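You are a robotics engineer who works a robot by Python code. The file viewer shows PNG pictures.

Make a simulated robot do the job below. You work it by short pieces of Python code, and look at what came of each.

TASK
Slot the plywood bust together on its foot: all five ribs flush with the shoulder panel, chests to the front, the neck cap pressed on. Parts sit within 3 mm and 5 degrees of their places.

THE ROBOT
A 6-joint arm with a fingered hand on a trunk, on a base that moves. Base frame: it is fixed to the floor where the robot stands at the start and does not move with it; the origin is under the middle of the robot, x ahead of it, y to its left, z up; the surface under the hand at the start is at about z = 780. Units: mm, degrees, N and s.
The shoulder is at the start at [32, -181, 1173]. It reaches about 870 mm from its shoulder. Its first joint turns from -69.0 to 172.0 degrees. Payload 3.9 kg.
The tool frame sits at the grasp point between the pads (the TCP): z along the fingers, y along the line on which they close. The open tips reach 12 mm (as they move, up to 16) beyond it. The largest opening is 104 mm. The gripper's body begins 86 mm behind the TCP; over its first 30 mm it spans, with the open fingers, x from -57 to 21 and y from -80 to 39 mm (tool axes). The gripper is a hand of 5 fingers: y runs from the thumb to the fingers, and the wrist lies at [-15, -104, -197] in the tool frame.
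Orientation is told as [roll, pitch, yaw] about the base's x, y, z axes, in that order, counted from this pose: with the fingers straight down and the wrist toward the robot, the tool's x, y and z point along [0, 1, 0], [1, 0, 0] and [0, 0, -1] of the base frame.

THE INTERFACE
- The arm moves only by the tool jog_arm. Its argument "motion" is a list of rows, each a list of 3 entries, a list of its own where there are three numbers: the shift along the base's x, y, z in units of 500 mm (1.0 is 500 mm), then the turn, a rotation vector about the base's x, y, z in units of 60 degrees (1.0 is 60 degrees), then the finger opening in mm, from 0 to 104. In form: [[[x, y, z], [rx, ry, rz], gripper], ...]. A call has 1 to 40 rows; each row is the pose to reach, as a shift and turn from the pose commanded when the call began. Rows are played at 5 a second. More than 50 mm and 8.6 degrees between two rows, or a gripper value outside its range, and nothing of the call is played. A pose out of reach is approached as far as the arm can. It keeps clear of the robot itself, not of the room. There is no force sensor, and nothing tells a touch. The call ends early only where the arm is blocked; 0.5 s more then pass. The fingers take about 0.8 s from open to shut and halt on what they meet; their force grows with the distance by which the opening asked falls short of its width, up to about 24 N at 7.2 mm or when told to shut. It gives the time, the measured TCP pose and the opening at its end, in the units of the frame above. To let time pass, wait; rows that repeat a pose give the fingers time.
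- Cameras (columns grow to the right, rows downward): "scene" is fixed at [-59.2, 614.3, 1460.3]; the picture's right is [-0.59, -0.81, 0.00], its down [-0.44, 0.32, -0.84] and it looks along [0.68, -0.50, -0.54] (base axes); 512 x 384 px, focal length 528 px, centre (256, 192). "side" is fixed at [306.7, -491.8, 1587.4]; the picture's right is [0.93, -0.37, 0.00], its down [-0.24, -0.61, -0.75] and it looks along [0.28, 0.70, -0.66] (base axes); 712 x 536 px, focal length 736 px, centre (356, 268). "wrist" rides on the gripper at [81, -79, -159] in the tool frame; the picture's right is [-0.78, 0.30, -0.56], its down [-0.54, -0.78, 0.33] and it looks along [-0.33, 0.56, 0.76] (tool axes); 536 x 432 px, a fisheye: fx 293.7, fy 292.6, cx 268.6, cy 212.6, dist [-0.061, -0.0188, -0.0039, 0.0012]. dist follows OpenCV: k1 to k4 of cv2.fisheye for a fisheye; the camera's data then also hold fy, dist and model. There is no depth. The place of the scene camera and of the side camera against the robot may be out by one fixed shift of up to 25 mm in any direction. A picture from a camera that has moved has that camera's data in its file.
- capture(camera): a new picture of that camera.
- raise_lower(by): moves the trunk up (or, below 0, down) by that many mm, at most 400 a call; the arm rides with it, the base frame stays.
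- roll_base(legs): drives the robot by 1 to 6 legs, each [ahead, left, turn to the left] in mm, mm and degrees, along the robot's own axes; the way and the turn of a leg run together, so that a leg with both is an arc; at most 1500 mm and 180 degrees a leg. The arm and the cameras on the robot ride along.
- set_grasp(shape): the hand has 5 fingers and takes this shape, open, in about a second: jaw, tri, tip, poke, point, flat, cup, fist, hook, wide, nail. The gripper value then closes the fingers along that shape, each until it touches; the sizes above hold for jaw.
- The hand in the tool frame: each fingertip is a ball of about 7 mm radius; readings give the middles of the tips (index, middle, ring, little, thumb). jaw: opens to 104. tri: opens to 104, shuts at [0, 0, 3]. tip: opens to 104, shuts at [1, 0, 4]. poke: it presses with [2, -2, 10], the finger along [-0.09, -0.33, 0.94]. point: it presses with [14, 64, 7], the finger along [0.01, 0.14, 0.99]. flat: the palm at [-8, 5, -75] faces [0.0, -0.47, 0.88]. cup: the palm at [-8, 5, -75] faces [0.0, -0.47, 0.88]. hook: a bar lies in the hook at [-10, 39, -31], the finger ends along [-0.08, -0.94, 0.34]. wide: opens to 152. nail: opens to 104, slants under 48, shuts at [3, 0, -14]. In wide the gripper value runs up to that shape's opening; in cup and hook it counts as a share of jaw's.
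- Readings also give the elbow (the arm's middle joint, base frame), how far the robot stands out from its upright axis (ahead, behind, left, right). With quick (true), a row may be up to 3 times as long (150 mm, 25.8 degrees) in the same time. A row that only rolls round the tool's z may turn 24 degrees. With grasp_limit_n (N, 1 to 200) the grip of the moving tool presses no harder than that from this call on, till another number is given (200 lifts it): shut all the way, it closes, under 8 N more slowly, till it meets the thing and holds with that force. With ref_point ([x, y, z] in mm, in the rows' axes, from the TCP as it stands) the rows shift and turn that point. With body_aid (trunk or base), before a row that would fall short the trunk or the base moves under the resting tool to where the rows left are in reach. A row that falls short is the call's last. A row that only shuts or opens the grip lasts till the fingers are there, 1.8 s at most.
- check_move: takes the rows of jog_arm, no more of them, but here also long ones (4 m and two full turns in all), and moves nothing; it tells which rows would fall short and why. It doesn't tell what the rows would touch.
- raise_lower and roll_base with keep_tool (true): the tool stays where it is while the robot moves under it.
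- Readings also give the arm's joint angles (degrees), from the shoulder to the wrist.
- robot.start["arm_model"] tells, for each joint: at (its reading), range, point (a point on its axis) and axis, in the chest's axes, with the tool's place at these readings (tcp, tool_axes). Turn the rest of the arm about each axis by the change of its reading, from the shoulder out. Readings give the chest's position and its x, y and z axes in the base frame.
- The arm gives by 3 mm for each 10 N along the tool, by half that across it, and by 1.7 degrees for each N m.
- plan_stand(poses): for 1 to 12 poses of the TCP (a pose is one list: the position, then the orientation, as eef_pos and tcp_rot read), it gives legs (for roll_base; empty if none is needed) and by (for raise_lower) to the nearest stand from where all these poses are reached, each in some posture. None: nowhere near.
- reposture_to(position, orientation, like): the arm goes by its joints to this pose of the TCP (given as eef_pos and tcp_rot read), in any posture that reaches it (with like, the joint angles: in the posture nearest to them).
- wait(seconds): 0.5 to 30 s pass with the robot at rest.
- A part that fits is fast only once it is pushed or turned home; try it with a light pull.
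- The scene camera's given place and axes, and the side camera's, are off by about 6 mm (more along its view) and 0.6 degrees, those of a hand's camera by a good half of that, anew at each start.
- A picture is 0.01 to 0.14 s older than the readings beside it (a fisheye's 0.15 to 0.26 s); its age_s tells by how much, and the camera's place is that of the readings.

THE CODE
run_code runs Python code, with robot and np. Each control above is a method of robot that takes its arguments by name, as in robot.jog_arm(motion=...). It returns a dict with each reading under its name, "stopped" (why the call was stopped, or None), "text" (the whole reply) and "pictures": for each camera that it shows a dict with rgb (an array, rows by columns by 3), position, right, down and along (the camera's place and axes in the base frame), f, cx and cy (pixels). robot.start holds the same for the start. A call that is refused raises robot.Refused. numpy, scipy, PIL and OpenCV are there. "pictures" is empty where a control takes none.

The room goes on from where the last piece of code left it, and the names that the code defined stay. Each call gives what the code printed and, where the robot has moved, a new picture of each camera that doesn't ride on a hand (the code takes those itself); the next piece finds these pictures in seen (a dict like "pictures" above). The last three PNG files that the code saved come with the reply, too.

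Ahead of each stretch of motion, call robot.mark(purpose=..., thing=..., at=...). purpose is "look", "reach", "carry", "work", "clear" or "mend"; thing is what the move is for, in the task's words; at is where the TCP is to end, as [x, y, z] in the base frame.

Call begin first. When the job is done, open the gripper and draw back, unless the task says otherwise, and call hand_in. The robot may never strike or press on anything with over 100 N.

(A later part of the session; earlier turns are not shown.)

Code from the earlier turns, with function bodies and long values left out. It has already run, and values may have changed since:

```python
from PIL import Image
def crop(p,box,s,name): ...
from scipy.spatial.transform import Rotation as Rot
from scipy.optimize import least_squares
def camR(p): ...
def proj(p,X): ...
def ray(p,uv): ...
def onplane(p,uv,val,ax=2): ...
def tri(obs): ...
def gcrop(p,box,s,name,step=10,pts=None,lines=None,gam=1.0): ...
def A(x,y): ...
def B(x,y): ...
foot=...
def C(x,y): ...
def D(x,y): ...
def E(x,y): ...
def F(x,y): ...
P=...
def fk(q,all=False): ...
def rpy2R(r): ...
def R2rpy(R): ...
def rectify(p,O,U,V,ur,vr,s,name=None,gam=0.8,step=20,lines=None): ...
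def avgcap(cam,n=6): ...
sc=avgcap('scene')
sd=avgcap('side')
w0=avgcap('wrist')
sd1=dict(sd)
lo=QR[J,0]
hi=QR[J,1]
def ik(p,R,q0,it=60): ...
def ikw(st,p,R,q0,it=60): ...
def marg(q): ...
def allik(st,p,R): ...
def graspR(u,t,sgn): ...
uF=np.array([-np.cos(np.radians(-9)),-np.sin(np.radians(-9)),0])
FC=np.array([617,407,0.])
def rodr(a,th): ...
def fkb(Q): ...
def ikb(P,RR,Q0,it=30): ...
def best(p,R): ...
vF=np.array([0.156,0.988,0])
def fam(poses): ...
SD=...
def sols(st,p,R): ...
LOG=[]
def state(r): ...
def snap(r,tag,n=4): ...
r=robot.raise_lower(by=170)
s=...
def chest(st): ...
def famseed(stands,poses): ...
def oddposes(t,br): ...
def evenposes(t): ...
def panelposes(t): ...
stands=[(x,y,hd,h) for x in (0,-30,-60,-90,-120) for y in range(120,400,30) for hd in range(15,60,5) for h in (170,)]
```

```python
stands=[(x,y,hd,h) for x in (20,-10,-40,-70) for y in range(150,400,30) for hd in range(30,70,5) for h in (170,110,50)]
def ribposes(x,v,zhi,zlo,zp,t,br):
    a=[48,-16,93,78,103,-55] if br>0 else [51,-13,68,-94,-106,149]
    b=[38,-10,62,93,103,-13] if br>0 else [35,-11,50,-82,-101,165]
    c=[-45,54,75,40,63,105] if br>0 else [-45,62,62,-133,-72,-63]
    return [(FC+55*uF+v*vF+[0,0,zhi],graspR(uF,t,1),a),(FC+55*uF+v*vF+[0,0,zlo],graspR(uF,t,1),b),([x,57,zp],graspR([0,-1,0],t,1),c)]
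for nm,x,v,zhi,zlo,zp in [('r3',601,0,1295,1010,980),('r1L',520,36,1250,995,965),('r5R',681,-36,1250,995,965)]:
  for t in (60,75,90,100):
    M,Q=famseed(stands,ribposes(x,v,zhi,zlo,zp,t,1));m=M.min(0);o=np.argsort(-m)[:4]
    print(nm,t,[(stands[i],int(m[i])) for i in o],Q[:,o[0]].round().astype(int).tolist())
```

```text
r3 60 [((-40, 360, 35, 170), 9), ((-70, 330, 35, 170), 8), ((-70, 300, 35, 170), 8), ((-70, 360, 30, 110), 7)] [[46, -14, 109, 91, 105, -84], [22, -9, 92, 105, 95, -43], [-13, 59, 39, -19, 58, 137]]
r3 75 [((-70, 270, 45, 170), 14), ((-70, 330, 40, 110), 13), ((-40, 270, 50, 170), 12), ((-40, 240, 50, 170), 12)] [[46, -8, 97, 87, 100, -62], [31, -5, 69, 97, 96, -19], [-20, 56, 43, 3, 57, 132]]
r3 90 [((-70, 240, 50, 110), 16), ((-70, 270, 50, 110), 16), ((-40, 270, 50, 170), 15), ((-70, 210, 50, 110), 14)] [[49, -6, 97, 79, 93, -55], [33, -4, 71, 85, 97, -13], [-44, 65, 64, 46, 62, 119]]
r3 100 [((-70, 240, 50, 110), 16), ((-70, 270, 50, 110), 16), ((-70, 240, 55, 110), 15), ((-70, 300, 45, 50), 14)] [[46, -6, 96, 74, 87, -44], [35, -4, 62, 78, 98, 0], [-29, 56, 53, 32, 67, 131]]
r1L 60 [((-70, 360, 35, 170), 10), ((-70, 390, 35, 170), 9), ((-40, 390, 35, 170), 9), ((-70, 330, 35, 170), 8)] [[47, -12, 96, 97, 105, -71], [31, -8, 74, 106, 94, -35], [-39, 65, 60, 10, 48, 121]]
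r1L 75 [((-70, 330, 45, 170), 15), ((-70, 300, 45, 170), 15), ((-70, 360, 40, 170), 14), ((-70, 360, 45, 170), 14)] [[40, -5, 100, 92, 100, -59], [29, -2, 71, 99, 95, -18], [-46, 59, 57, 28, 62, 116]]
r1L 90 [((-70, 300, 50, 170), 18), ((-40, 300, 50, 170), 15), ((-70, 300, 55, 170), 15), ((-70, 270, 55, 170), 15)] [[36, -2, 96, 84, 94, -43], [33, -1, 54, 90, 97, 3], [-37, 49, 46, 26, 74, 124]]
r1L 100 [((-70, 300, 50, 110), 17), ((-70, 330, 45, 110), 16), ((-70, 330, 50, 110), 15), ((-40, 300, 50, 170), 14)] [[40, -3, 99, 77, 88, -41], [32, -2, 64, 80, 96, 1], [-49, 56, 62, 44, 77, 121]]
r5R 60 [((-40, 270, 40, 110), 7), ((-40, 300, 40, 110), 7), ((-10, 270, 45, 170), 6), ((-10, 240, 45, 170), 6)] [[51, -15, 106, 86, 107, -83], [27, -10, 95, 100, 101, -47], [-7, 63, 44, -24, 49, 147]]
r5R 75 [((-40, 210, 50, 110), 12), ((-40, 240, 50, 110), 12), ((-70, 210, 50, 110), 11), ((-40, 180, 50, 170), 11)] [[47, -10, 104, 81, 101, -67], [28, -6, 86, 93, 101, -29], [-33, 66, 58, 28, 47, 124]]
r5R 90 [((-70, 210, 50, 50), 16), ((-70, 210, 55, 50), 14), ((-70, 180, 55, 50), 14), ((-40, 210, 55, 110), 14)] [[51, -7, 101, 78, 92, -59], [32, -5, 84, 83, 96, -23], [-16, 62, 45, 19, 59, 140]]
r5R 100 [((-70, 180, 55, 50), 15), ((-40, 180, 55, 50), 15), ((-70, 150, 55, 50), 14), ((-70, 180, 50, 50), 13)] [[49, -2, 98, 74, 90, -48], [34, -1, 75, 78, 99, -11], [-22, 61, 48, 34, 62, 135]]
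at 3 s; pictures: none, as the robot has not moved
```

```python
base=[(x,y,hd) for x in (-20,-40,-60,-80,-100) for y in range(170,320,20) for hd in (42,45,48,51,54,57)]
HS=(170,130,90,50)
st2=[b+(h,) for b in base for h in HS]
od={}
for t in (80,90,100):
    M,Q=famseed(st2,oddposes(t,1));od[t]=M.min(0).reshape(-1,len(HS))
ev={}
for t in (20,35):
    M,Q=famseed([b+(170,) for b in base],evenposes(t)+panelposes(0));ev[t]=M.min(0)
o_=np.max([od[t].max(1) for t in od],0);e_=np.max([ev[t] for t in ev],0)
for i in np.argsort(-np.minimum(o_,e_))[:12]:
    print(base[i],{t:od[t][i].round().astype(int).tolist() for t in od},{t:int(ev[t][i]) for t in ev})
print('best odd')
for i in np.argsort(-o_)[:6]:
    print(base[i],{t:od[t][i].round().astype(int).tolist() for t in od},{t:int(ev[t][i]) for t in ev})
```

```text
(-20, 230, 45) {80: [-99, -99, -99, -99], 90: [-99, 2, -99, -99], 100: [-99, -99, -99, -99]} {20: 1, 35: 3}
(-20, 210, 45) {80: [-99, -99, -99, -99], 90: [-99, -99, -99, -99], 100: [-99, -99, 0, -99]} {20: -99, 35: 2}
(-20, 170, 48) {80: [-99, -99, -99, -99], 90: [-99, -99, -99, -99], 100: [-99, -99, -99, -99]} {20: -99, 35: 3}
(-20, 170, 42) {80: [-99, -99, -99, -99], 90: [-99, -99, -99, -99], 100: [-99, -99, -99, -99]} {20: -99, 35: 4}
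(-20, 170, 54) {80: [-99, -99, -99, -99], 90: [-99, -99, -99, -99], 100: [-99, -99, -99, -99]} {20: -99, 35: -99}
(-20, 170, 57) {80: [-99, -99, -99, -99], 90: [-99, -99, -99, -99], 100: [-99, -99, -99, -99]} {20: -99, 35: -99}
(-20, 190, 42) {80: [-99, -99, -99, -99], 90: [-99, -99, -99, -99], 100: [-99, -99, -99, -99]} {20: -99, 35: 3}
(-20, 170, 45) {80: [-99, -99, -99, -99], 90: [-99, -99, -99, -99], 100: [-99, -99, -99, -99]} {20: -99, 35: 3}
(-20, 190, 45) {80: [-99, -99, -99, -99], 90: [-99, -99, -99, -99], 100: [-99, -99, -99, -99]} {20: -99, 35: 2}
(-20, 190, 48) {80: [-99, -99, -99, -99], 90: [-99, -99, -99, -99], 100: [-99, -99, -99, -99]} {20: 0, 35: 2}
(-20, 190, 54) {80: [-99, -99, -99, -99], 90: [-99, -99, -99, -99], 100: [-99, -99, -99, -99]} {20: -99, 35: -99}
(-20, 190, 51) {80: [-99, -99, -99, -99], 90: [-99, -99, -99, -99], 100: [-99, -99, -99, -99]} {20: -99, 35: -99}
best odd
(-20, 210, 48) {80: [2, -99, -99, -99], 90: [-99, -99, -99, -99], 100: [-99, -99, -99, -99]} {20: -99, 35: -99}
(-20, 230, 45) {80: [-99, -99, -99, -99], 90: [-99, 2, -99, -99], 100: [-99, -99, -99, -99]} {20: 1, 35: 3}
(-20, 210, 45) {80: [-99, -99, -99, -99], 90: [-99, -99, -99, -99], 100: [-99, -99, 0, -99]} {20: -99, 35: 2}
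(-20, 210, 57) {80: [-99, -99, -99, -99], 90: [-99, -99, -99, -99], 100: [-99, -1, -99, -99]} {20: -99, 35: -99}
(-20, 230, 48) {80: [-2, -99, -99, -99], 90: [-99, -99, -99, -99], 100: [-99, -99, -99, -99]} {20: -99, 35: -99}
(-20, 210, 54) {80: [-99, -99, -99, -99], 90: [-99, -99, -99, -99], 100: [-99, -2, -99, -99]} {20: -99, 35: -99}
at 3 s; pictures: none, as the robot has not moved
```

```python
for uv in [(97,517),(168,485),(130,472),(130,517)]: print('cable',onplane(sd1,uv,0))
M,Q=famseed([(-90,240,46,170)],evenposes(25)+panelposes(0)+[([510,-28,1234],rpy2R([0,0,0]),[20,60,90,30,-90,50])]);print(M.T,Q[:,0].round())
robot.mark(purpose='reach',thing='shoulder panel',at=[721,110,1100])
r=robot.roll_base(legs=[[-90,242,0]])
print(r['text'])
s=snap(r,'rolled')
if r['stopped'] is None:
    r=robot.roll_base(legs=[[0,0,46]],keep_tool=True)
    print(r['text'])
    s=snap(r,'turned')
crop(s['wrist'],(0,0,536,432),2,'c.png')
for s in LOG:
    w=s['wrist'];print((w['position']-s['p'])@s['R'],np.round(camR(w)@s['R'],4).tolist())
```

```text
cable [ 67.1 575.9   0. ]
cable [237.8 599.7   0. ]
cable [157.2 670.4   0. ]
cable [139.1 547.5   0. ]
[[ 17.7  34.5  10.6  19.5  20.   33.1  35.4  30.2  18.1  25.3 -99. ]] [[  64.   12.   77.   15.  -97.  -44.]
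 [  40.   11.   73.   16.  -70.  -47.]
 [  47.   38.  105.   43. -104.  -32.]
 [  17.   34.  100.   36.  -72.  -37.]
 [   4.   37.   99.   -5.  -92.   38.]
 [  19.   35.   77.   -7.  -82.   30.]
 [  32.   54.   70.   30.  -77.   28.]
 [  41.   55.   71.   28.  -85.   25.]
 [  54.   10.   69.  -21.  -97.   41.]
 [  48.   10.   67.  -20.  -90.   44.]
 [  23.   88.  125.   72.  -96.   68.]]
time: 5.4
eef_pos: [511.7, -29.1, 1235.2]
tcp_rot: [0.0, 0.0, -0.1]
finger_gap: 103.4
shape: jaw
fingertips: [[6.1, 57.8, 2.8], [-11.1, 58.9, 3.9], [-28.0, 58.9, -0.6], [-43.3, 56.6, -20.1], [0.1, -58.2, 2.2]]
joint angles: [58.1, 6.2, 0.0, 88.9, 6.1, -109.7, -0.2]
elbow: [215.5, 25.4, 1198.4]
trunk travel left (down, up): [-448.0, 9.0]
robot x, y, heading: [-90.7, 240.6, 0.0]
stands out: [678.0, 316.0, 294.0, 333.0]
chest position: [-118.0, 241.0, 1344.2]
chest axes: [[1.0, -0.0019, -0.0021], [0.0019, 1.0, 0.0021], [0.0021, -0.0021, 1.0]]
time: 8.5
eef_pos: [510.6, -29.9, 1235.6]
tcp_rot: [0.1, 0.1, -0.2]
finger_gap: 103.4
shape: jaw
fingertips: [[6.1, 57.8, 2.8], [-11.1, 58.9, 3.9], [-28.0, 58.9, -0.6], [-43.3, 56.6, -20.1], [0.1, -58.2, 2.2]]
joint angles: [40.9, 44.6, 0.0, 109.1, 35.9, -111.0, 25.1]
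elbow: [216.5, -93.1, 1186.0]
trunk travel left (down, up): [-448.0, 9.0]
robot x, y, heading: [-91.7, 243.9, 18.5]
stands out: [556.0, 301.0, 284.0, 516.0]
chest position: [-115.8, 229.0, 1344.6]
chest axes: [[0.949, 0.3151, -0.0013], [-0.3151, 0.949, 0.0038], [0.0024, -0.0032, 1.0]]
cut short: leg 1
[  80.1  -77.  -157.9] [[-0.777, 0.2946, -0.5562], [-0.5337, -0.7768, 0.3342], [-0.3336, 0.5565, 0.7609]]
[  79.6  -77.2 -159.4] [[-0.7765, 0.292, -0.5583], [-0.5323, -0.7781, 0.3333], [-0.3371, 0.556, 0.7597]]
[  81.5  -77.1 -158.1] [[-0.7761, 0.2946, -0.5576], [-0.5341, -0.7773, 0.3327], [-0.3354, 0.556, 0.7605]]
[  79.7  -77.6 -157.8] [[-0.7764, 0.294, -0.5574], [-0.5338, -0.7771, 0.3335], [-0.335, 0.5565, 0.7603]]
at 9 s; pictures: scene, side, c.png
```

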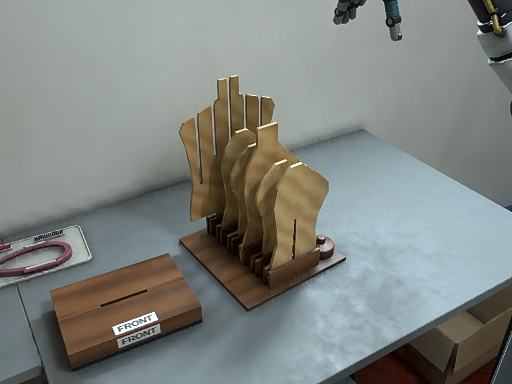

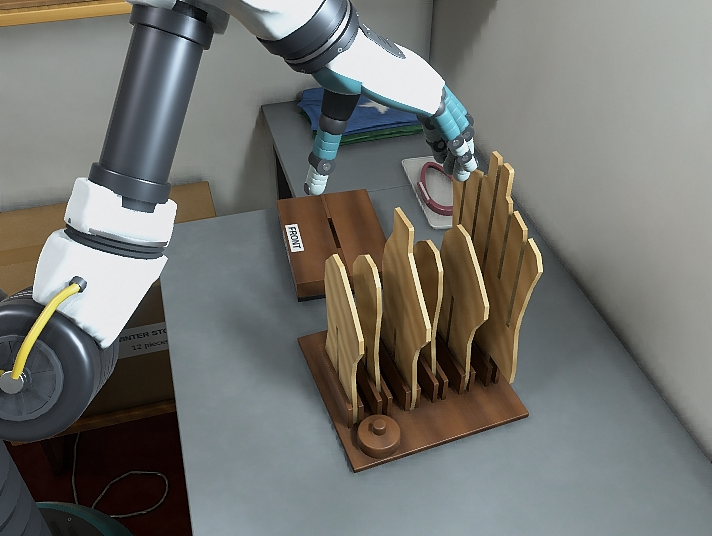

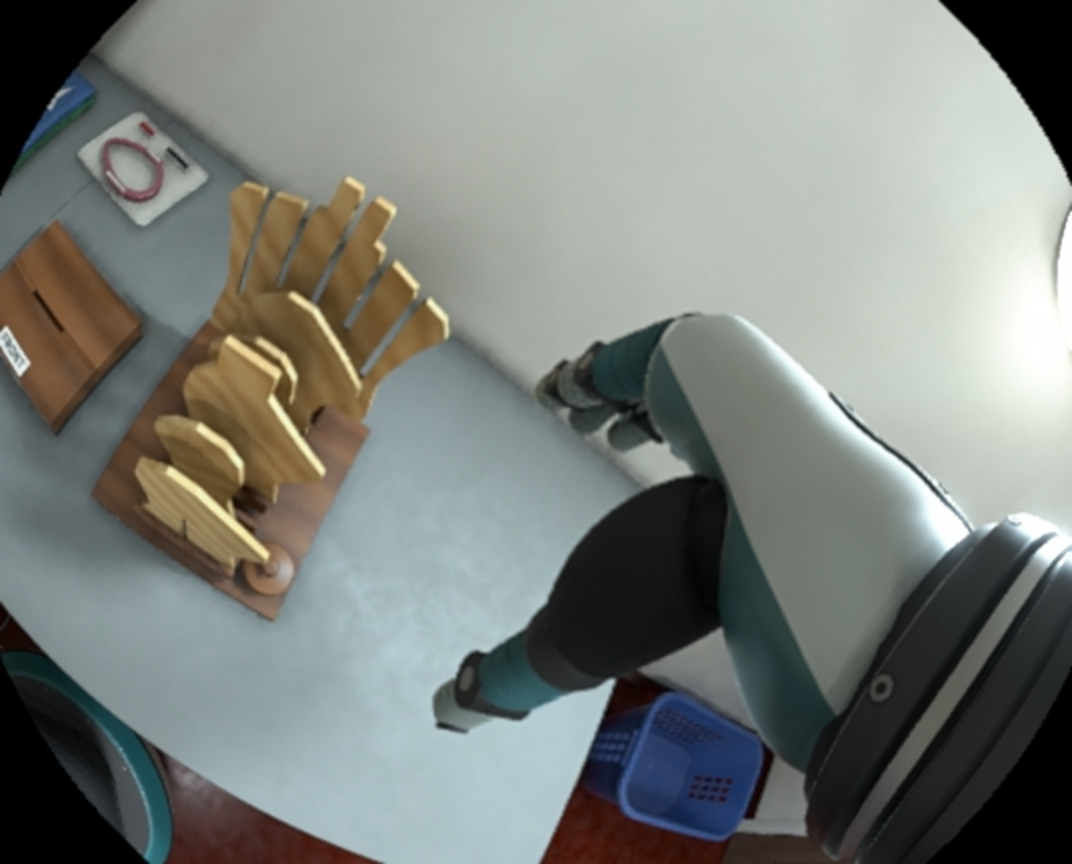

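```python
s=LOG[-1]
s['wrist']=avgcap('wrist',12)
gcrop(s['wrist'],(100,80,235,225),8,'a.png')
gcrop(s['wrist'],(40,155,195,320),7,'b.png')
gcrop(s['side'],(290,195,550,480),4.4,'c.png',gam=0.8)
```

```text
at 9 s; pictures: a.png, b.png, c.png
```

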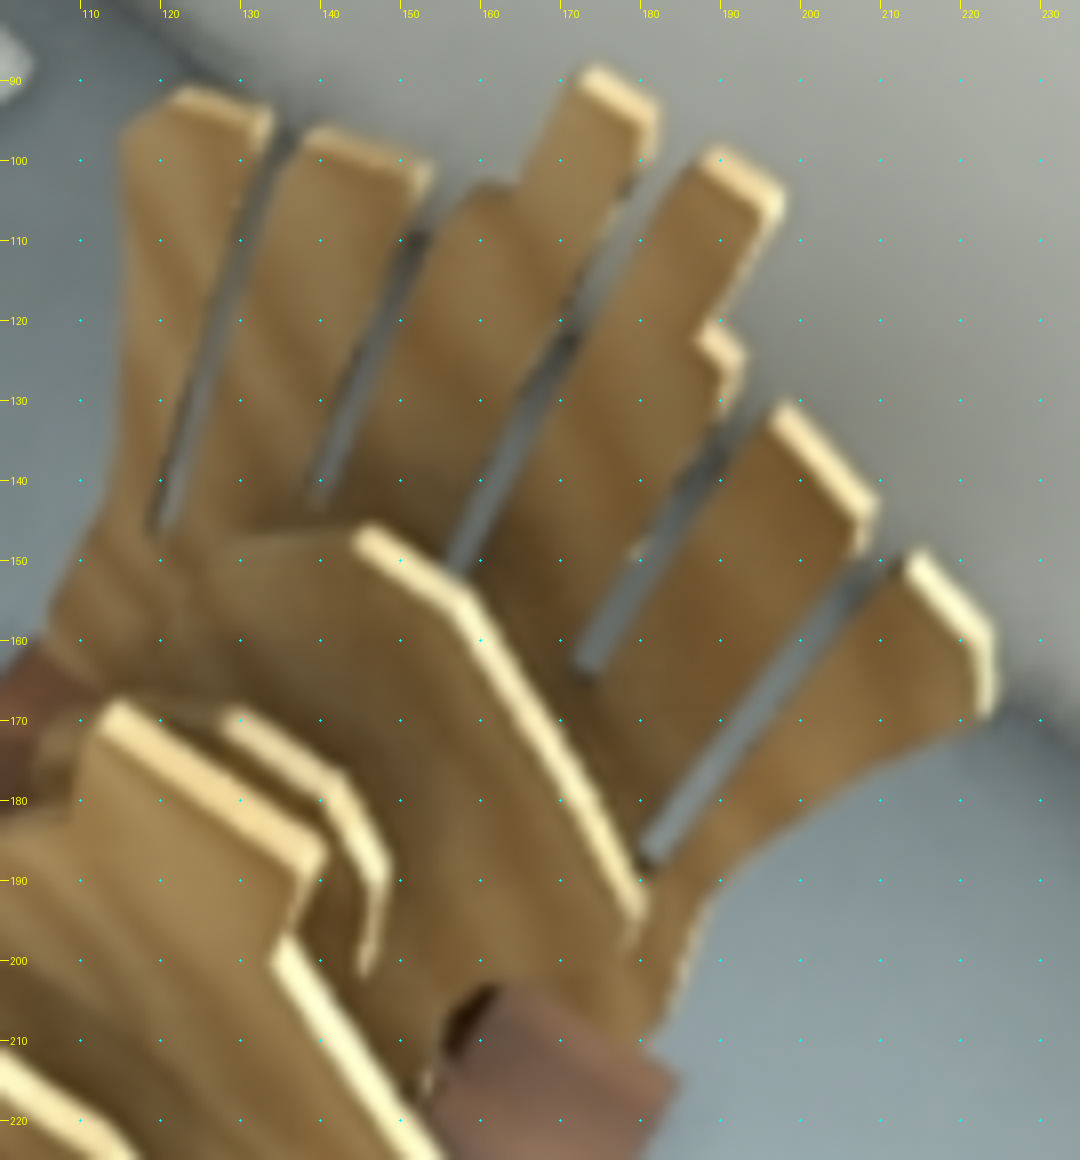

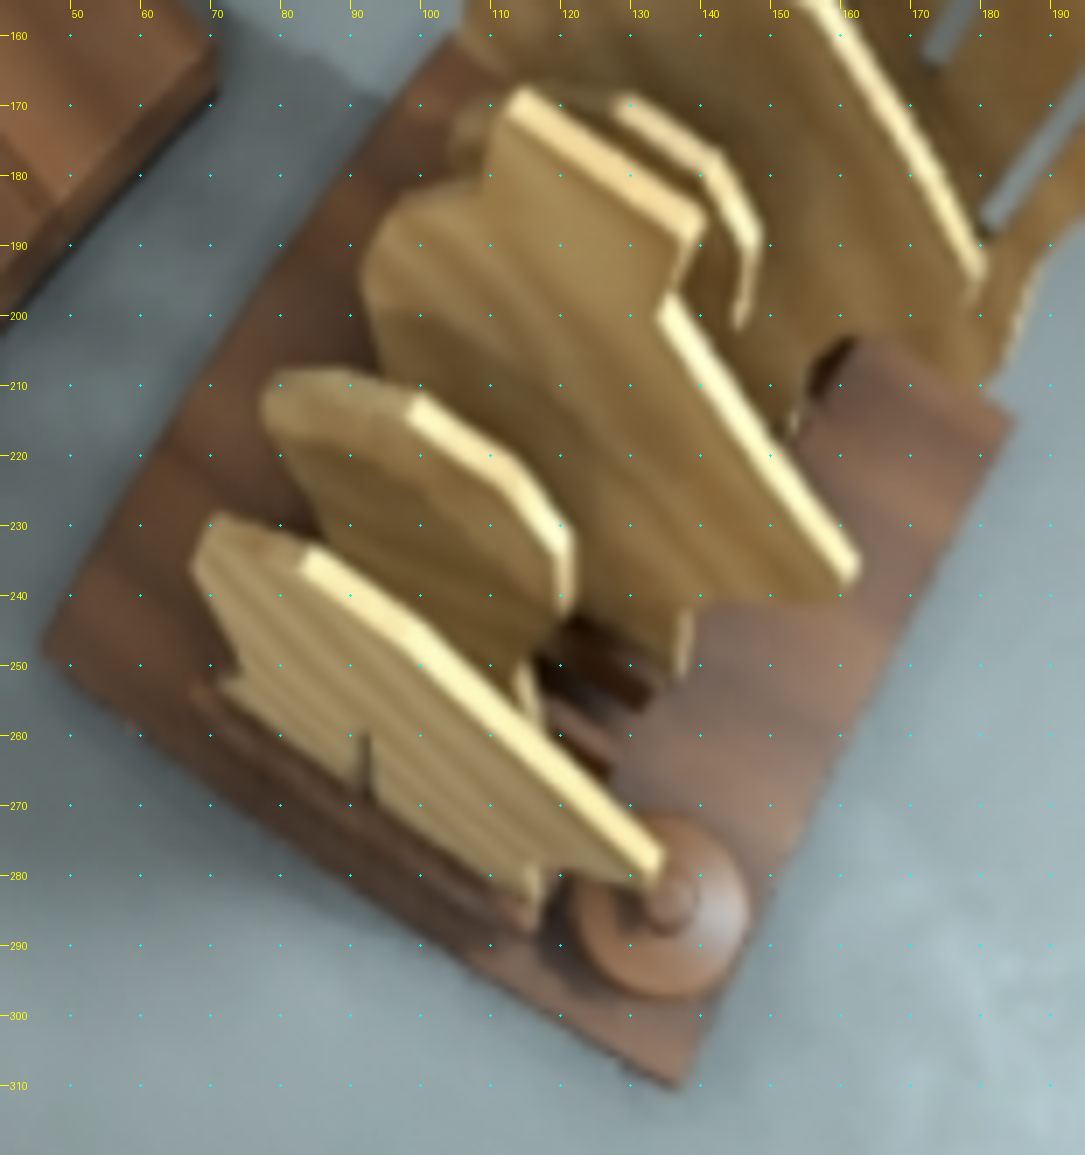

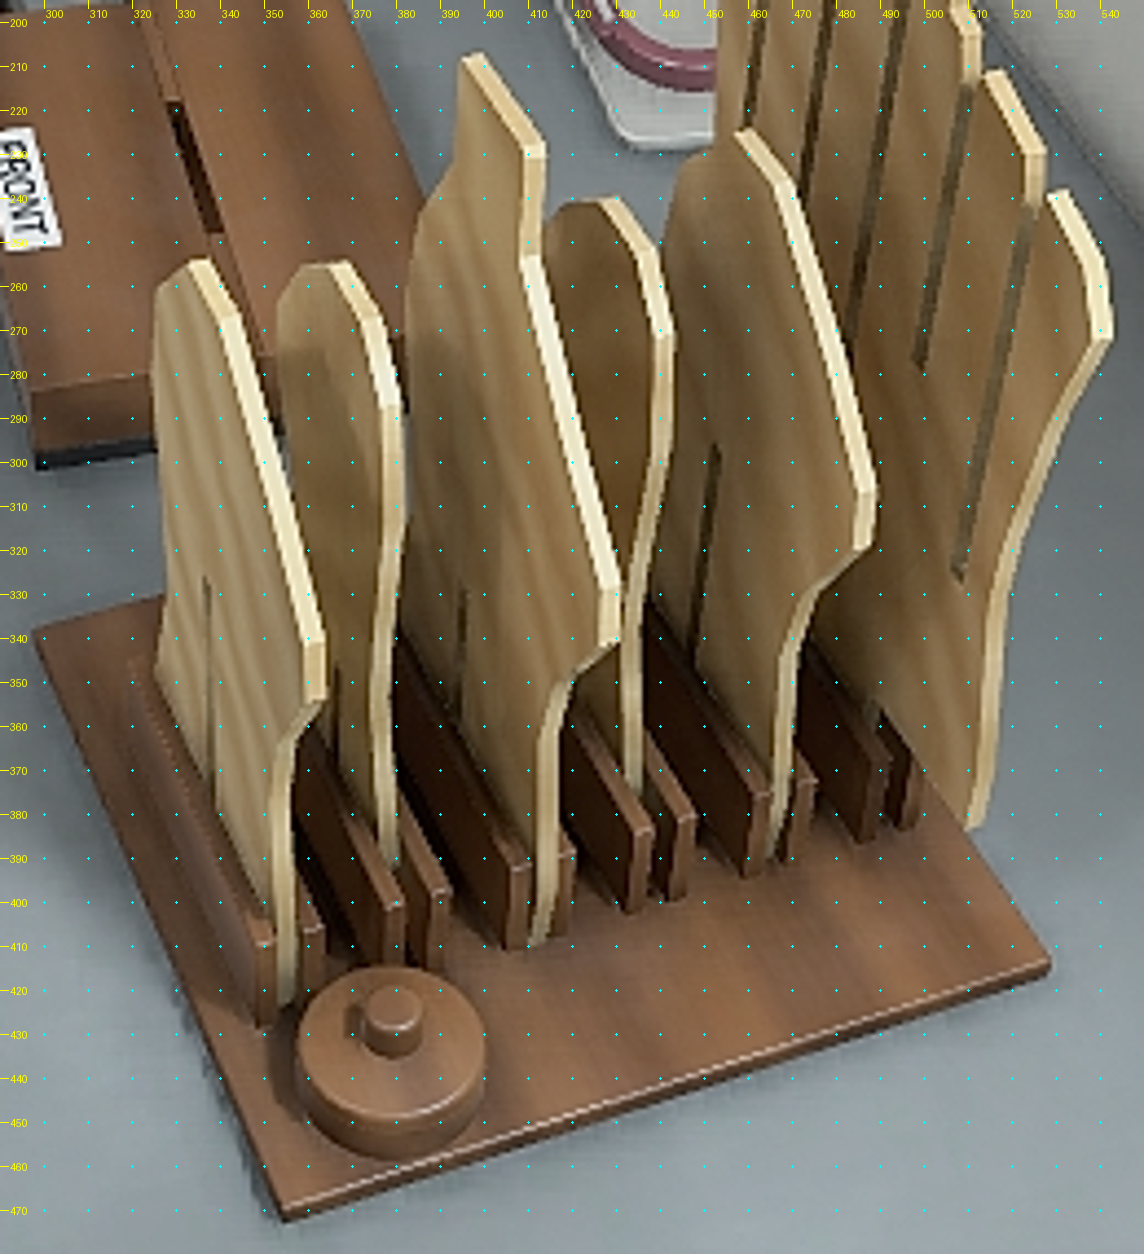

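```python
gcrop(LOG[-1]['wrist'],(0,100,80,225),8,'a.png',gam=0.7)
LOG[1]['wrist']
gcrop(LOG[1]['wrist'],(0,50,90,180),8,'b.png',gam=0.8)
gcrop(LOG[1]['wrist'],(0,160,90,290),8,'c.png',gam=0.8)
```

```text
at 9 s; pictures: a.png, b.png, c.png
```

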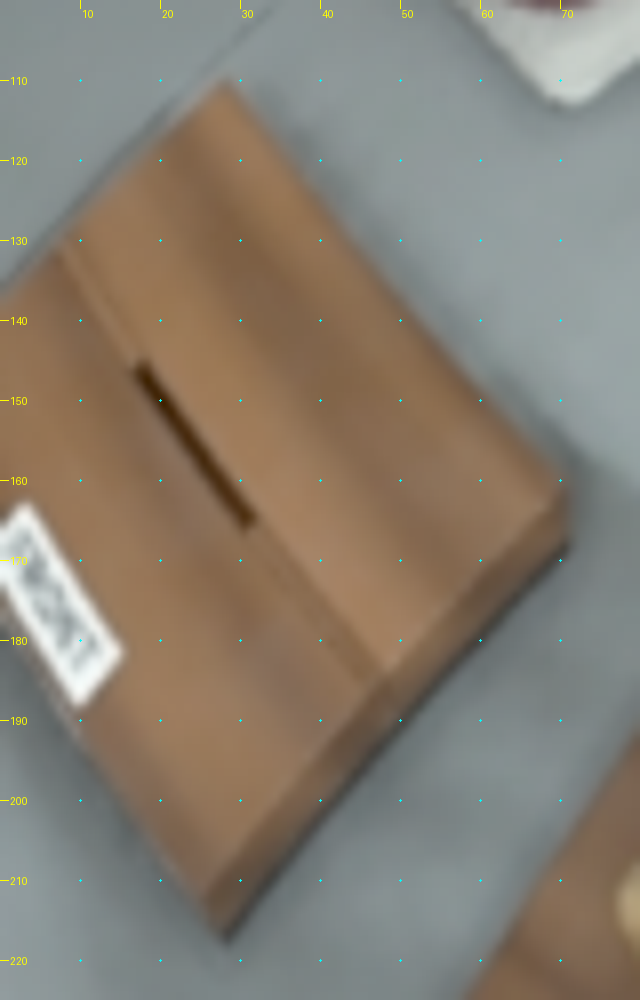

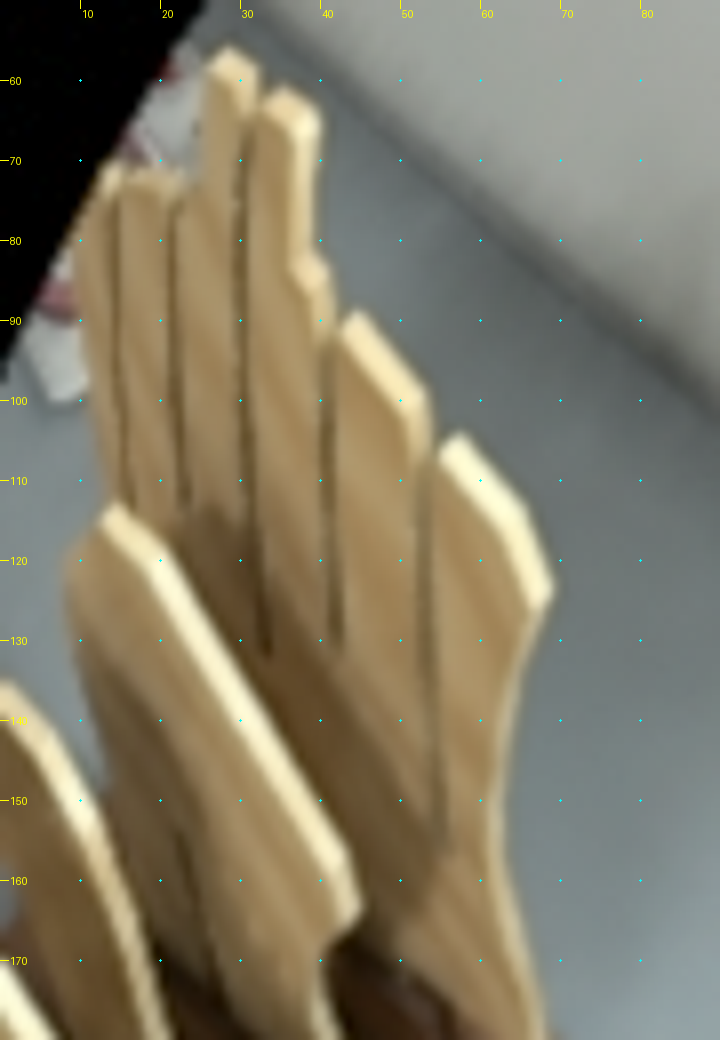

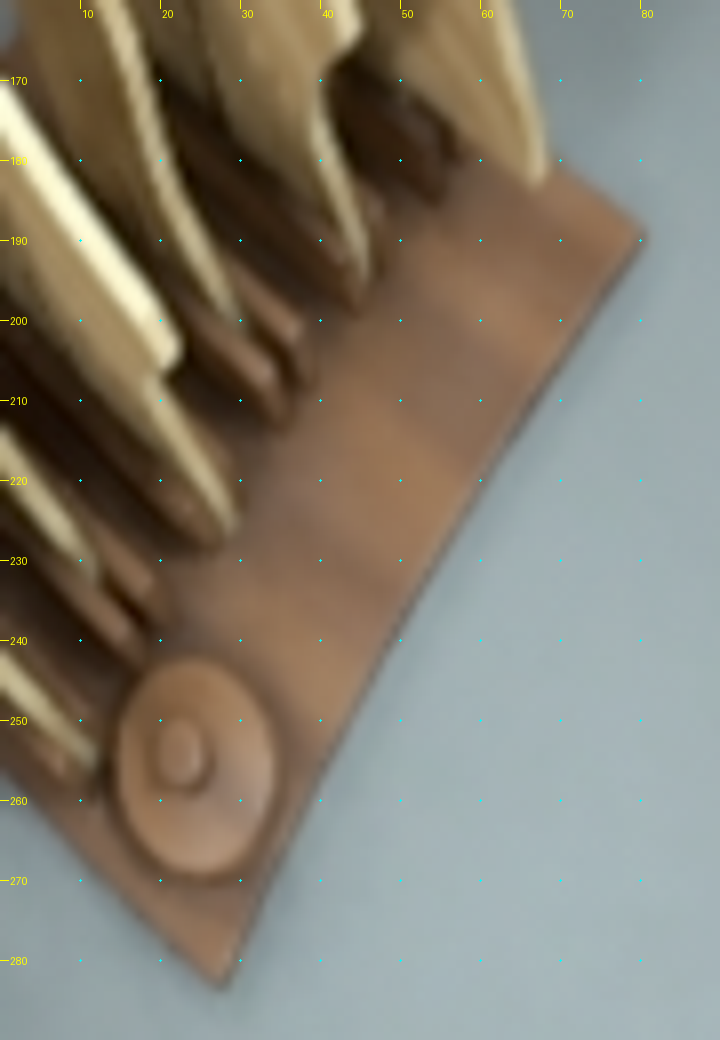

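```python
def Wa(x,y): return (100+x/8,80+y/8)
def Wb(x,y): return (40+x/7,155+y/7)
def Wf(x,y): return (x/8,100+y/8)
def Ub(x,y): return (x/8,50+y/8)
def Uc(x,y): return (x/8,160+y/8)
def G(x,y): return (290+x/4.4,195+y/4.4)
def W0c(x,y): return (x/4.5,y/4.5)
OBS={}
for k,(a,b) in list(P.items())+list(foot.items()): OBS[k]={'scene':a,'side':b}
for k,uv in dict(neckL=Wa(588,74),neckR=Wa(777,197),shL=Wa(180,95),shR=Wa(985,635),r1L=Wb(309,559),r2L=Wb(415,406),r2R=Wb(513,462),r3L=Wb(516,99),r3R=Wb(697,222),r4L=Wb(622,103),r5L=Wa(362,534),r5R=Wa(464,598),
   rackFL=Wb(40,646),r1chest=Wb(657,864),BL=Wf(226,76),FR=Wf(202,902),FRb=Wf(228,945),slotL=Wf(138,364),slotR=Wf(251,526)).items(): OBS[k][3]=uv
OBS['rackFR']={'scene':E(873,820),'side':G(286,1211),3:Wb(680,1090),1:Uc(223,990)}
OBS['rackBR']={'side':G(1050,960),3:Wb(1016,422),1:Uc(646,230),0:W0c(366,664)}
OBS['knob']={'scene':E(727,705),'side':G(394,1009),3:Wb(672,903),1:Uc(180,749)}
OBS['neckL'][1]=Ub(223,54);OBS['neckR'][1]=Ub(309,114);OBS['shR'][1]=Ub(517,511);OBS['r5L'][1]=Ub(110,511);OBS['r5R'][1]=Ub(162,556)
OBS['r5chest']={'side':G(866,490),3:Wa(640,910),1:Ub(337,858),0:W0c(160,385)}
OBS['r3chest']={'side':G(609,586),3:Wb(853,572),1:Uc(168,322)}
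OBS['BR']={'scene':A(900,91),3:Wf(570,485)}
def corr(p,c,mount=False):
    # c: rotvec (deg, camera axes), shift (mm; camera axes for the wrist, base axes for the others)
    q=dict(p);Rm=camR(p);Rn=Rot.from_rotvec(np.radians(c[:3])).as_matrix()@Rm
    q['right'],q['down'],q['along']=Rn
    q['position']=p['position']+(np.array(c[3:])@Rm if mount else np.array(c[3:]))
    return q
def getcam(k,cal):
    if k=='scene': return corr(sc,cal[0:6])
    if k=='side': return corr(sd,cal[6:12])
    return corr(LOG[k]['wrist'],cal[12:18],True)
names=list(OBS)
X0=np.array([tri([(getcam(k,np.zeros(18)),np.array(uv)) for k,uv in OBS[n].items()])[0] for n in names])
def prior(cal):
    sh=(cal[3:6]+cal[9:12])/2;df=(cal[3:6]-cal[9:12])
    return np.r_[cal[0:3]/0.5,cal[6:9]/0.5,sh/14,df/7,cal[12:15]/0.25,cal[15:18]/2]
def res(x):
    cal=x[:18];X=dict(zip(names,x[18:].reshape(-1,3)));cams={k:getcam(k,cal) for k in ('scene','side',0,1,3)}
    r=[(proj(cams[k],X[n])[0]-uv)/0.35 for n in names for k,uv in OBS[n].items()]
    zs=[X[n][2] for n in ('FL','BL','FR','BR','slotL','slotR')];zr=[X[n][2] for n in ('rackFL','rackFR','rackBR')]
    return np.r_[np.concatenate(r),prior(cal),(zs-np.mean(zs))/0.3,(zr-np.mean(zr))/0.5,(X['r1L'][2]-X['r5L'][2])/0.3,(X['r2L'][2]-X['r4L'][2])/0.3]
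o=least_squares(res,np.r_[np.zeros(18),X0.ravel()],loss='soft_l1')
CAL=o.x[:18];XP=dict(zip(names,o.x[18:].reshape(-1,3)))
np.set_printoptions(precision=2)
print(CAL.reshape(3,6),np.sqrt(np.mean(o.fun**2)))
cov=np.linalg.inv(o.jac.T@o.jac);sdv=np.sqrt(np.diag(cov));print(sdv[:18].reshape(3,6))
for i,n in enumerate(names): print(n,XP[n],sdv[18+3*i:21+3*i],max(np.abs(proj(getcam(k,CAL),XP[n])[0]-uv).max() for k,uv in OBS[n].items()).round(2))
```

```text
[[  0.08   0.23  -0.11  -1.68 -10.51   5.93]
 [  0.16   0.35   0.77  -5.13  -9.73  -2.57]
 [ -0.49   0.44  -0.21  -0.08  -0.15  -0.04]] 0.9956785805928856
[[0.2  0.24 0.13 3.38 3.89 3.84]
 [0.14 0.18 0.11 2.8  2.51 2.58]
 [0.16 0.17 0.12 1.99 1.99 1.98]]
neckL [ 713.36  123.83 1121.15] [2.38 2.34 2.29] 0.57
neckR [ 713.3    83.22 1121.38] [2.35 2.33 2.27] 0.59
shL [ 714.24  201.88 1057.81] [2.53 2.42 2.34] 0.32
shR [ 713.16    6.18 1058.16] [2.46 2.43 2.25] 0.6
r1L [ 513.69  116.19 1029.58] [2.35 2.29 2.21] 0.34
r1R [ 513.37   91.05 1030.72] [2.39 2.41 2.29] 0.37
r2L [ 554.01  116.39 1016.73] [2.39 2.33 2.22] 0.24
r2R [ 554.13   91.98 1016.87] [2.42 2.35 2.24] 1.47
r3L [ 594.07  124.36 1070.56] [2.37 2.31 2.25] 0.56
r3R [ 593.6    82.98 1070.92] [2.32 2.3  2.22] 0.26
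r4L [ 633.82  116.23 1016.77] [2.46 2.39 2.23] 0.34
r5L [ 673.9   116.03 1029.51] [2.49 2.39 2.22] 0.47
r5R [ 674.3    91.45 1028.89] [2.46 2.43 2.31] 0.79
r1slot [510.18 104.38 922.17] [2.53 2.46 2.28] 0.13
rackFL [489.26 223.23 788.59] [2.83 2.61 2.39] 0.63
r1chest [512.96  28.79 969.93] [2.41 2.39 2.25] 0.71
FL [545.65 518.16 822.84] [3.12 2.78 2.6 ] 0.17
BL [703.26 496.07 822.87] [3.33 2.92 2.6 ] 0.22
FR [514.52 300.06 822.91] [2.86 2.59 2.57] 0.65
FRb [515.04 301.15 783.56] [2.93 2.65 2.54] 0.19
slotL [614.91 438.12 822.91] [3.1  2.74 2.58] 0.24
slotR [603.15 358.07 823.01] [3.   2.68 2.57] 0.23
rackFR [489.6  -15.98 788.77] [2.68 2.62 2.4 ] 0.65
rackBR [737.83 -15.   788.7 ] [3.01 2.74 2.4 ] 0.7
knob [533.36  13.46 824.71] [2.69 2.57 2.33] 0.5
r5chest [673.69  29.6  971.14] [2.51 2.52 2.46] 1.13
r3chest [592.87  20.19 970.07] [2.45 2.47 2.37] 2.6
BR [672.43 278.42 822.84] [3.13 2.74 2.58] 0.21
at 9 s; pictures: none, as the robot has not moved
```

```python
offs=np.array([(s['wrist']['position']-s['p'])@s['R'] for s in LOG]);print(offs.mean(0))
CM=np.mean([camR(s['wrist'])@s['R'] for s in LOG],0);u_,_,v_=np.linalg.svd(CM);CM=u_@v_
CT=np.array([81,-79,-159.])
def hand(s):
    # tool pose from the wrist camera's given pose (less noisy than the reading)
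    w=s['wrist'];R=camR(w).T@CM;u_,_,v_=np.linalg.svd(R);R=u_@v_
    return w['position']-R@CT,R
def cam(s,k,cal=None):
    cal=CAL if cal is None else cal
    return corr(s[k],{'scene':cal[0:6],'side':cal[6:12],'wrist':cal[12:18]}[k],k=='wrist')
def circ(c,X,r):
    d=X-c['position'];d/=np.linalg.norm(d);a=np.cross(d,[0.1,0.2,1]);a/=np.linalg.norm(a);b=np.cross(d,a)
    th=np.linspace(0,2*np.pi,25)[:,None];return proj(c,X+r*(np.cos(th)*a+np.sin(th)*b))
s=LOG[3];p,R=hand(s);print(p,s['p'],R2rpy(R))
tips=p+s['tips']@R.T
for k,box,sf,n in [('scene',(325,0,415,50),12,'a.png'),('side',(290,120,490,205),6,'b.png'),('wrist',(205,160,345,375),5,'c.png')]:
    c=cam(s,k);gcrop(c,box,sf,n,lines=[circ(c,X,7) for X in tips],gam=0.7)
```

```text
[  80.22  -77.21 -158.31]
[ 512.09  -31.16 1234.43] [ 510.6  -29.9 1235.6] [ 0.1   0.09 -0.18]
at 9 s; pictures: a.png, b.png, c.png
```

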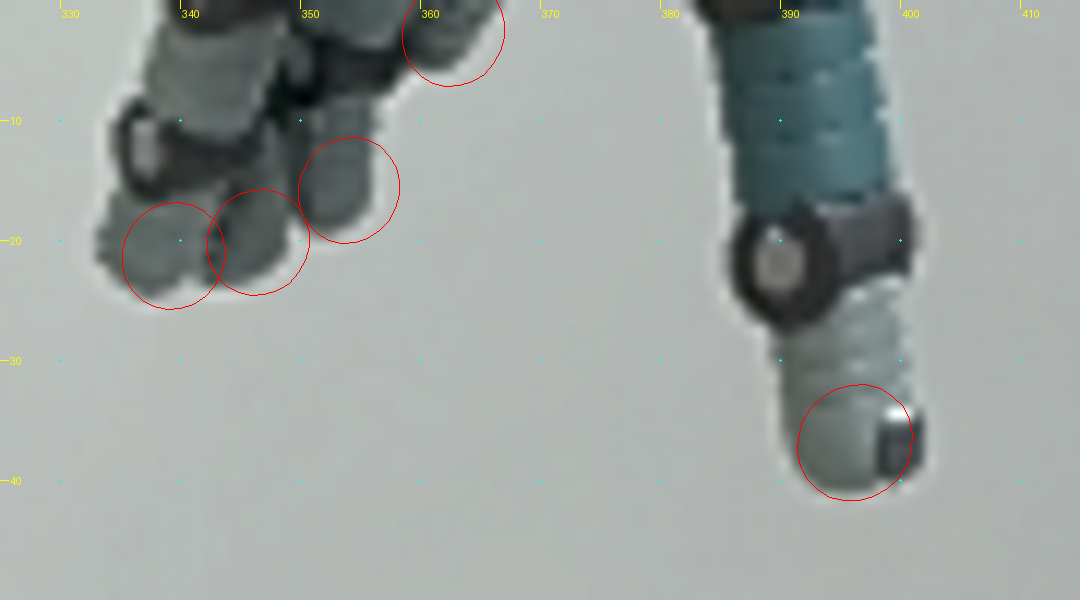

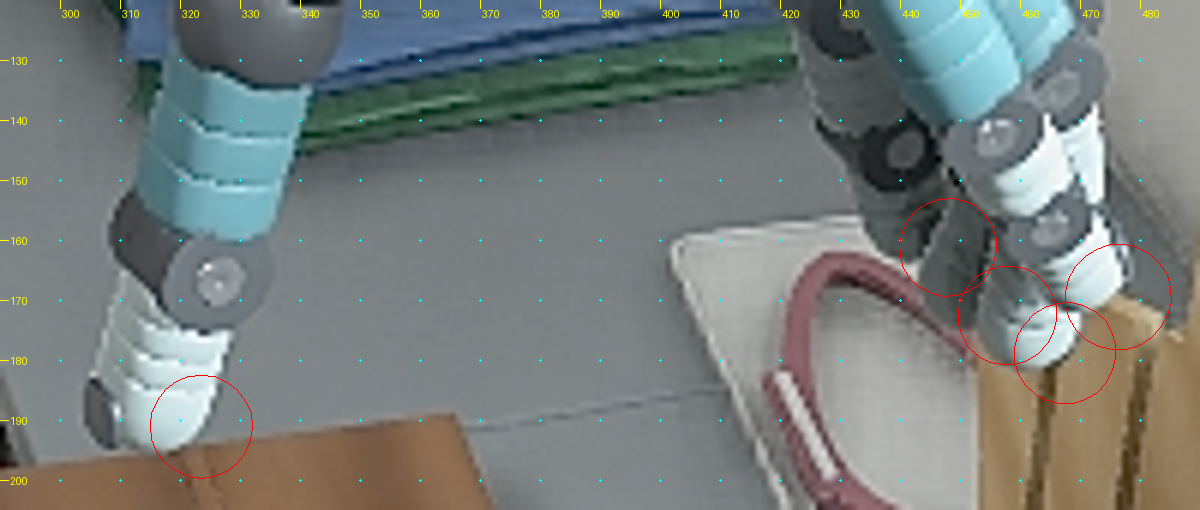

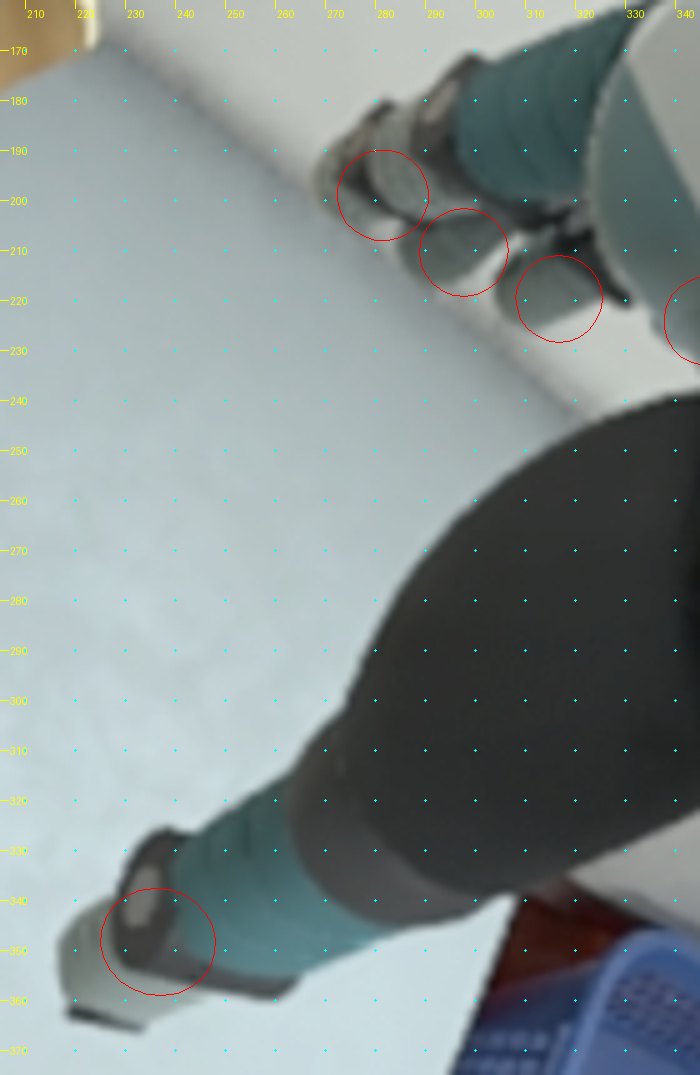

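```python
TIPOBS=[(3,'scene',4,(395.2,36.8)),(3,'scene',0,(337.3,20.6)),(3,'scene',1,(345,19.7)),(3,'scene',2,(352.5,15.5)),
(3,'side',4,(316.5,187.5)),(3,'side',2,(462,174)),(3,'side',3,(470.5,164)),(3,'side',0,(441,156)),
(3,'wrist',4,(227,352)),(3,'wrist',0,(276,198)),(3,'wrist',1,(292.5,210)),(3,'wrist',2,(311.5,218.5))]
def tipres(cal,sig=1.2):
    r=[]
    for i,k,f,uv in TIPOBS:
        s=LOG[i];p,R=hand(s);X=p+R@s['tips'][f];c=cam(s,k,cal)
        r.append((proj(c,X)[0]-uv)*np.linalg.norm(X-c['position'])/c['f']/sig)
    return np.concatenate(r)
def prior(cal):
    sh=(cal[3:6]+cal[9:12])/2;df=(cal[3:6]-cal[9:12])
    return np.r_[cal[0:3]/0.5,cal[6:9]/0.5,sh/14,df/7,cal[12:15]/0.35,cal[15:18]/3]
o=least_squares(lambda x:np.r_[res(x),tipres(x[:18])],o.x,loss='soft_l1')
CAL=o.x[:18];XP=dict(zip(names,o.x[18:].reshape(-1,3)))
print(CAL.reshape(3,6),tipres(CAL,1).reshape(-1,2))
cov=np.linalg.inv(o.jac.T@o.jac);sdv=np.sqrt(np.diag(cov));print(sdv[:18].reshape(3,6))
for i,n in enumerate(names): print(n,XP[n],sdv[18+3*i:21+3*i])
cs=corr(sc,CAL[:6]);cd=cam(LOG[3],'side');cw=cam(LOG[3],'wrist')
def mosaic(ims,name):
    W=sum(i.width for i in ims);H=max(i.height for i in ims);m=Image.new('RGB',(W,H));x=0
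    for i in ims: m.paste(i,(x,0));x+=i.width
    m.save(name)
y0=(XP['neckL'][1]+XP['neckR'][1])/2;x0=XP['neckL'][0];zb=XP['rackFL'][2]
mosaic([rectify(c,(x0-3,y0,zb),(0,-1,0),(0,0,1),(-120,120),(-10,345),3) for c in (cs,cw)],'a.png')
mosaic([rectify(c,(XP['r1L'][0]-4.5,y0,zb),(0,-1,0),(0,0,1),(-70,95),(-10,290),3.2) for c in (cs,cd)]+[rectify(cd,(XP['r3L'][0]-3,y0,zb),(0,-1,0),(0,0,1),(-70,95),(-10,290),3.2)],'b.png')
mosaic([rectify(c,(XP['r2L'][0]-3,y0,zb),(0,-1,0),(0,0,1),(-70,95),(-10,290),3.2) for c in (cs,cd)]+[rectify(cs,(XP['r3L'][0]-3,y0,zb),(0,-1,0),(0,0,1),(-70,95),(-10,290),3.2)],'c.png')
```

```text
[[  0.06   0.28  -0.14   0.9  -17.26   3.63]
 [  0.16   0.35   0.77  -1.86 -15.73  -4.47]
 [ -0.47   0.45  -0.19   4.53   0.86   5.24]] [[-0.05 -0.17]
 [ 1.35  0.81]
 [ 0.37  0.41]
 [ 0.61  0.11]
 [ 0.76 -1.23]
 [-0.84 -0.07]
 [-0.79  0.32]
 [ 0.72  0.47]
 [ 0.51 -1.07]
 [-0.22 -0.57]
 [ 0.01 -0.8 ]
 [ 0.51  0.03]]
[[0.19 0.23 0.13 2.41 3.47 2.93]
 [0.14 0.17 0.1  2.03 1.43 1.6 ]
 [0.15 0.16 0.11 0.76 0.82 1.01]]
neckL [ 716.6   117.83 1119.26] [1.07 0.88 0.93]
neckR [ 716.58   77.26 1119.46] [1.02 0.86 0.92]
shL [ 717.39  195.81 1055.97] [1.29 0.98 1.09]
shR [ 716.42    0.2  1056.24] [1.24 0.92 0.93]
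r1L [ 516.89  110.17 1027.69] [0.95 0.79 0.85]
r1R [ 516.56   85.   1028.84] [1.02 1.11 1.12]
r2L [ 557.22  110.38 1014.85] [1.02 0.82 0.87]
r2R [ 557.34   85.97 1014.95] [1.07 0.9  0.92]
r3L [ 597.31  118.37 1068.65] [0.99 0.84 0.89]
r3R [ 596.82   76.97 1069.04] [0.93 0.77 0.83]
r4L [ 637.03  110.21 1014.89] [1.13 0.9  0.89]
r5L [ 677.11  110.01 1027.63] [1.19 0.89 0.86]
r5R [ 677.51   85.43 1027.03] [1.18 0.98 1.09]
r1slot [513.38  98.38 920.27] [1.23 1.03 1.11]
rackFL [492.48 217.24 786.72] [1.65 1.23 1.45]
r1chest [516.2   22.82 967.99] [1.08 0.89 1.04]
FL [548.84 512.09 821.02] [2.09 1.56 1.75]
BL [706.44 490.04 821.04] [2.35 1.69 1.75]
FR [517.7  294.02 821.09] [1.72 1.26 1.7 ]
FRb [518.22 295.13 781.73] [1.8  1.3  1.67]
slotL [618.1  432.06 821.09] [2.06 1.47 1.72]
slotR [606.32 352.02 821.19] [1.91 1.35 1.7 ]
rackFR [492.8  -21.98 786.91] [1.44 1.18 1.47]
rackBR [741.   -21.01 786.84] [1.92 1.32 1.48]
knob [536.59   7.5  822.78] [1.45 1.12 1.28]
r5chest [676.92  23.63 969.26] [1.27 1.05 1.51]
r3chest [596.1   14.21 968.17] [1.15 1.   1.25]
BR [675.6  272.42 821.02] [2.08 1.4  1.72]
at 9 s; pictures: a.png, b.png, c.png
```

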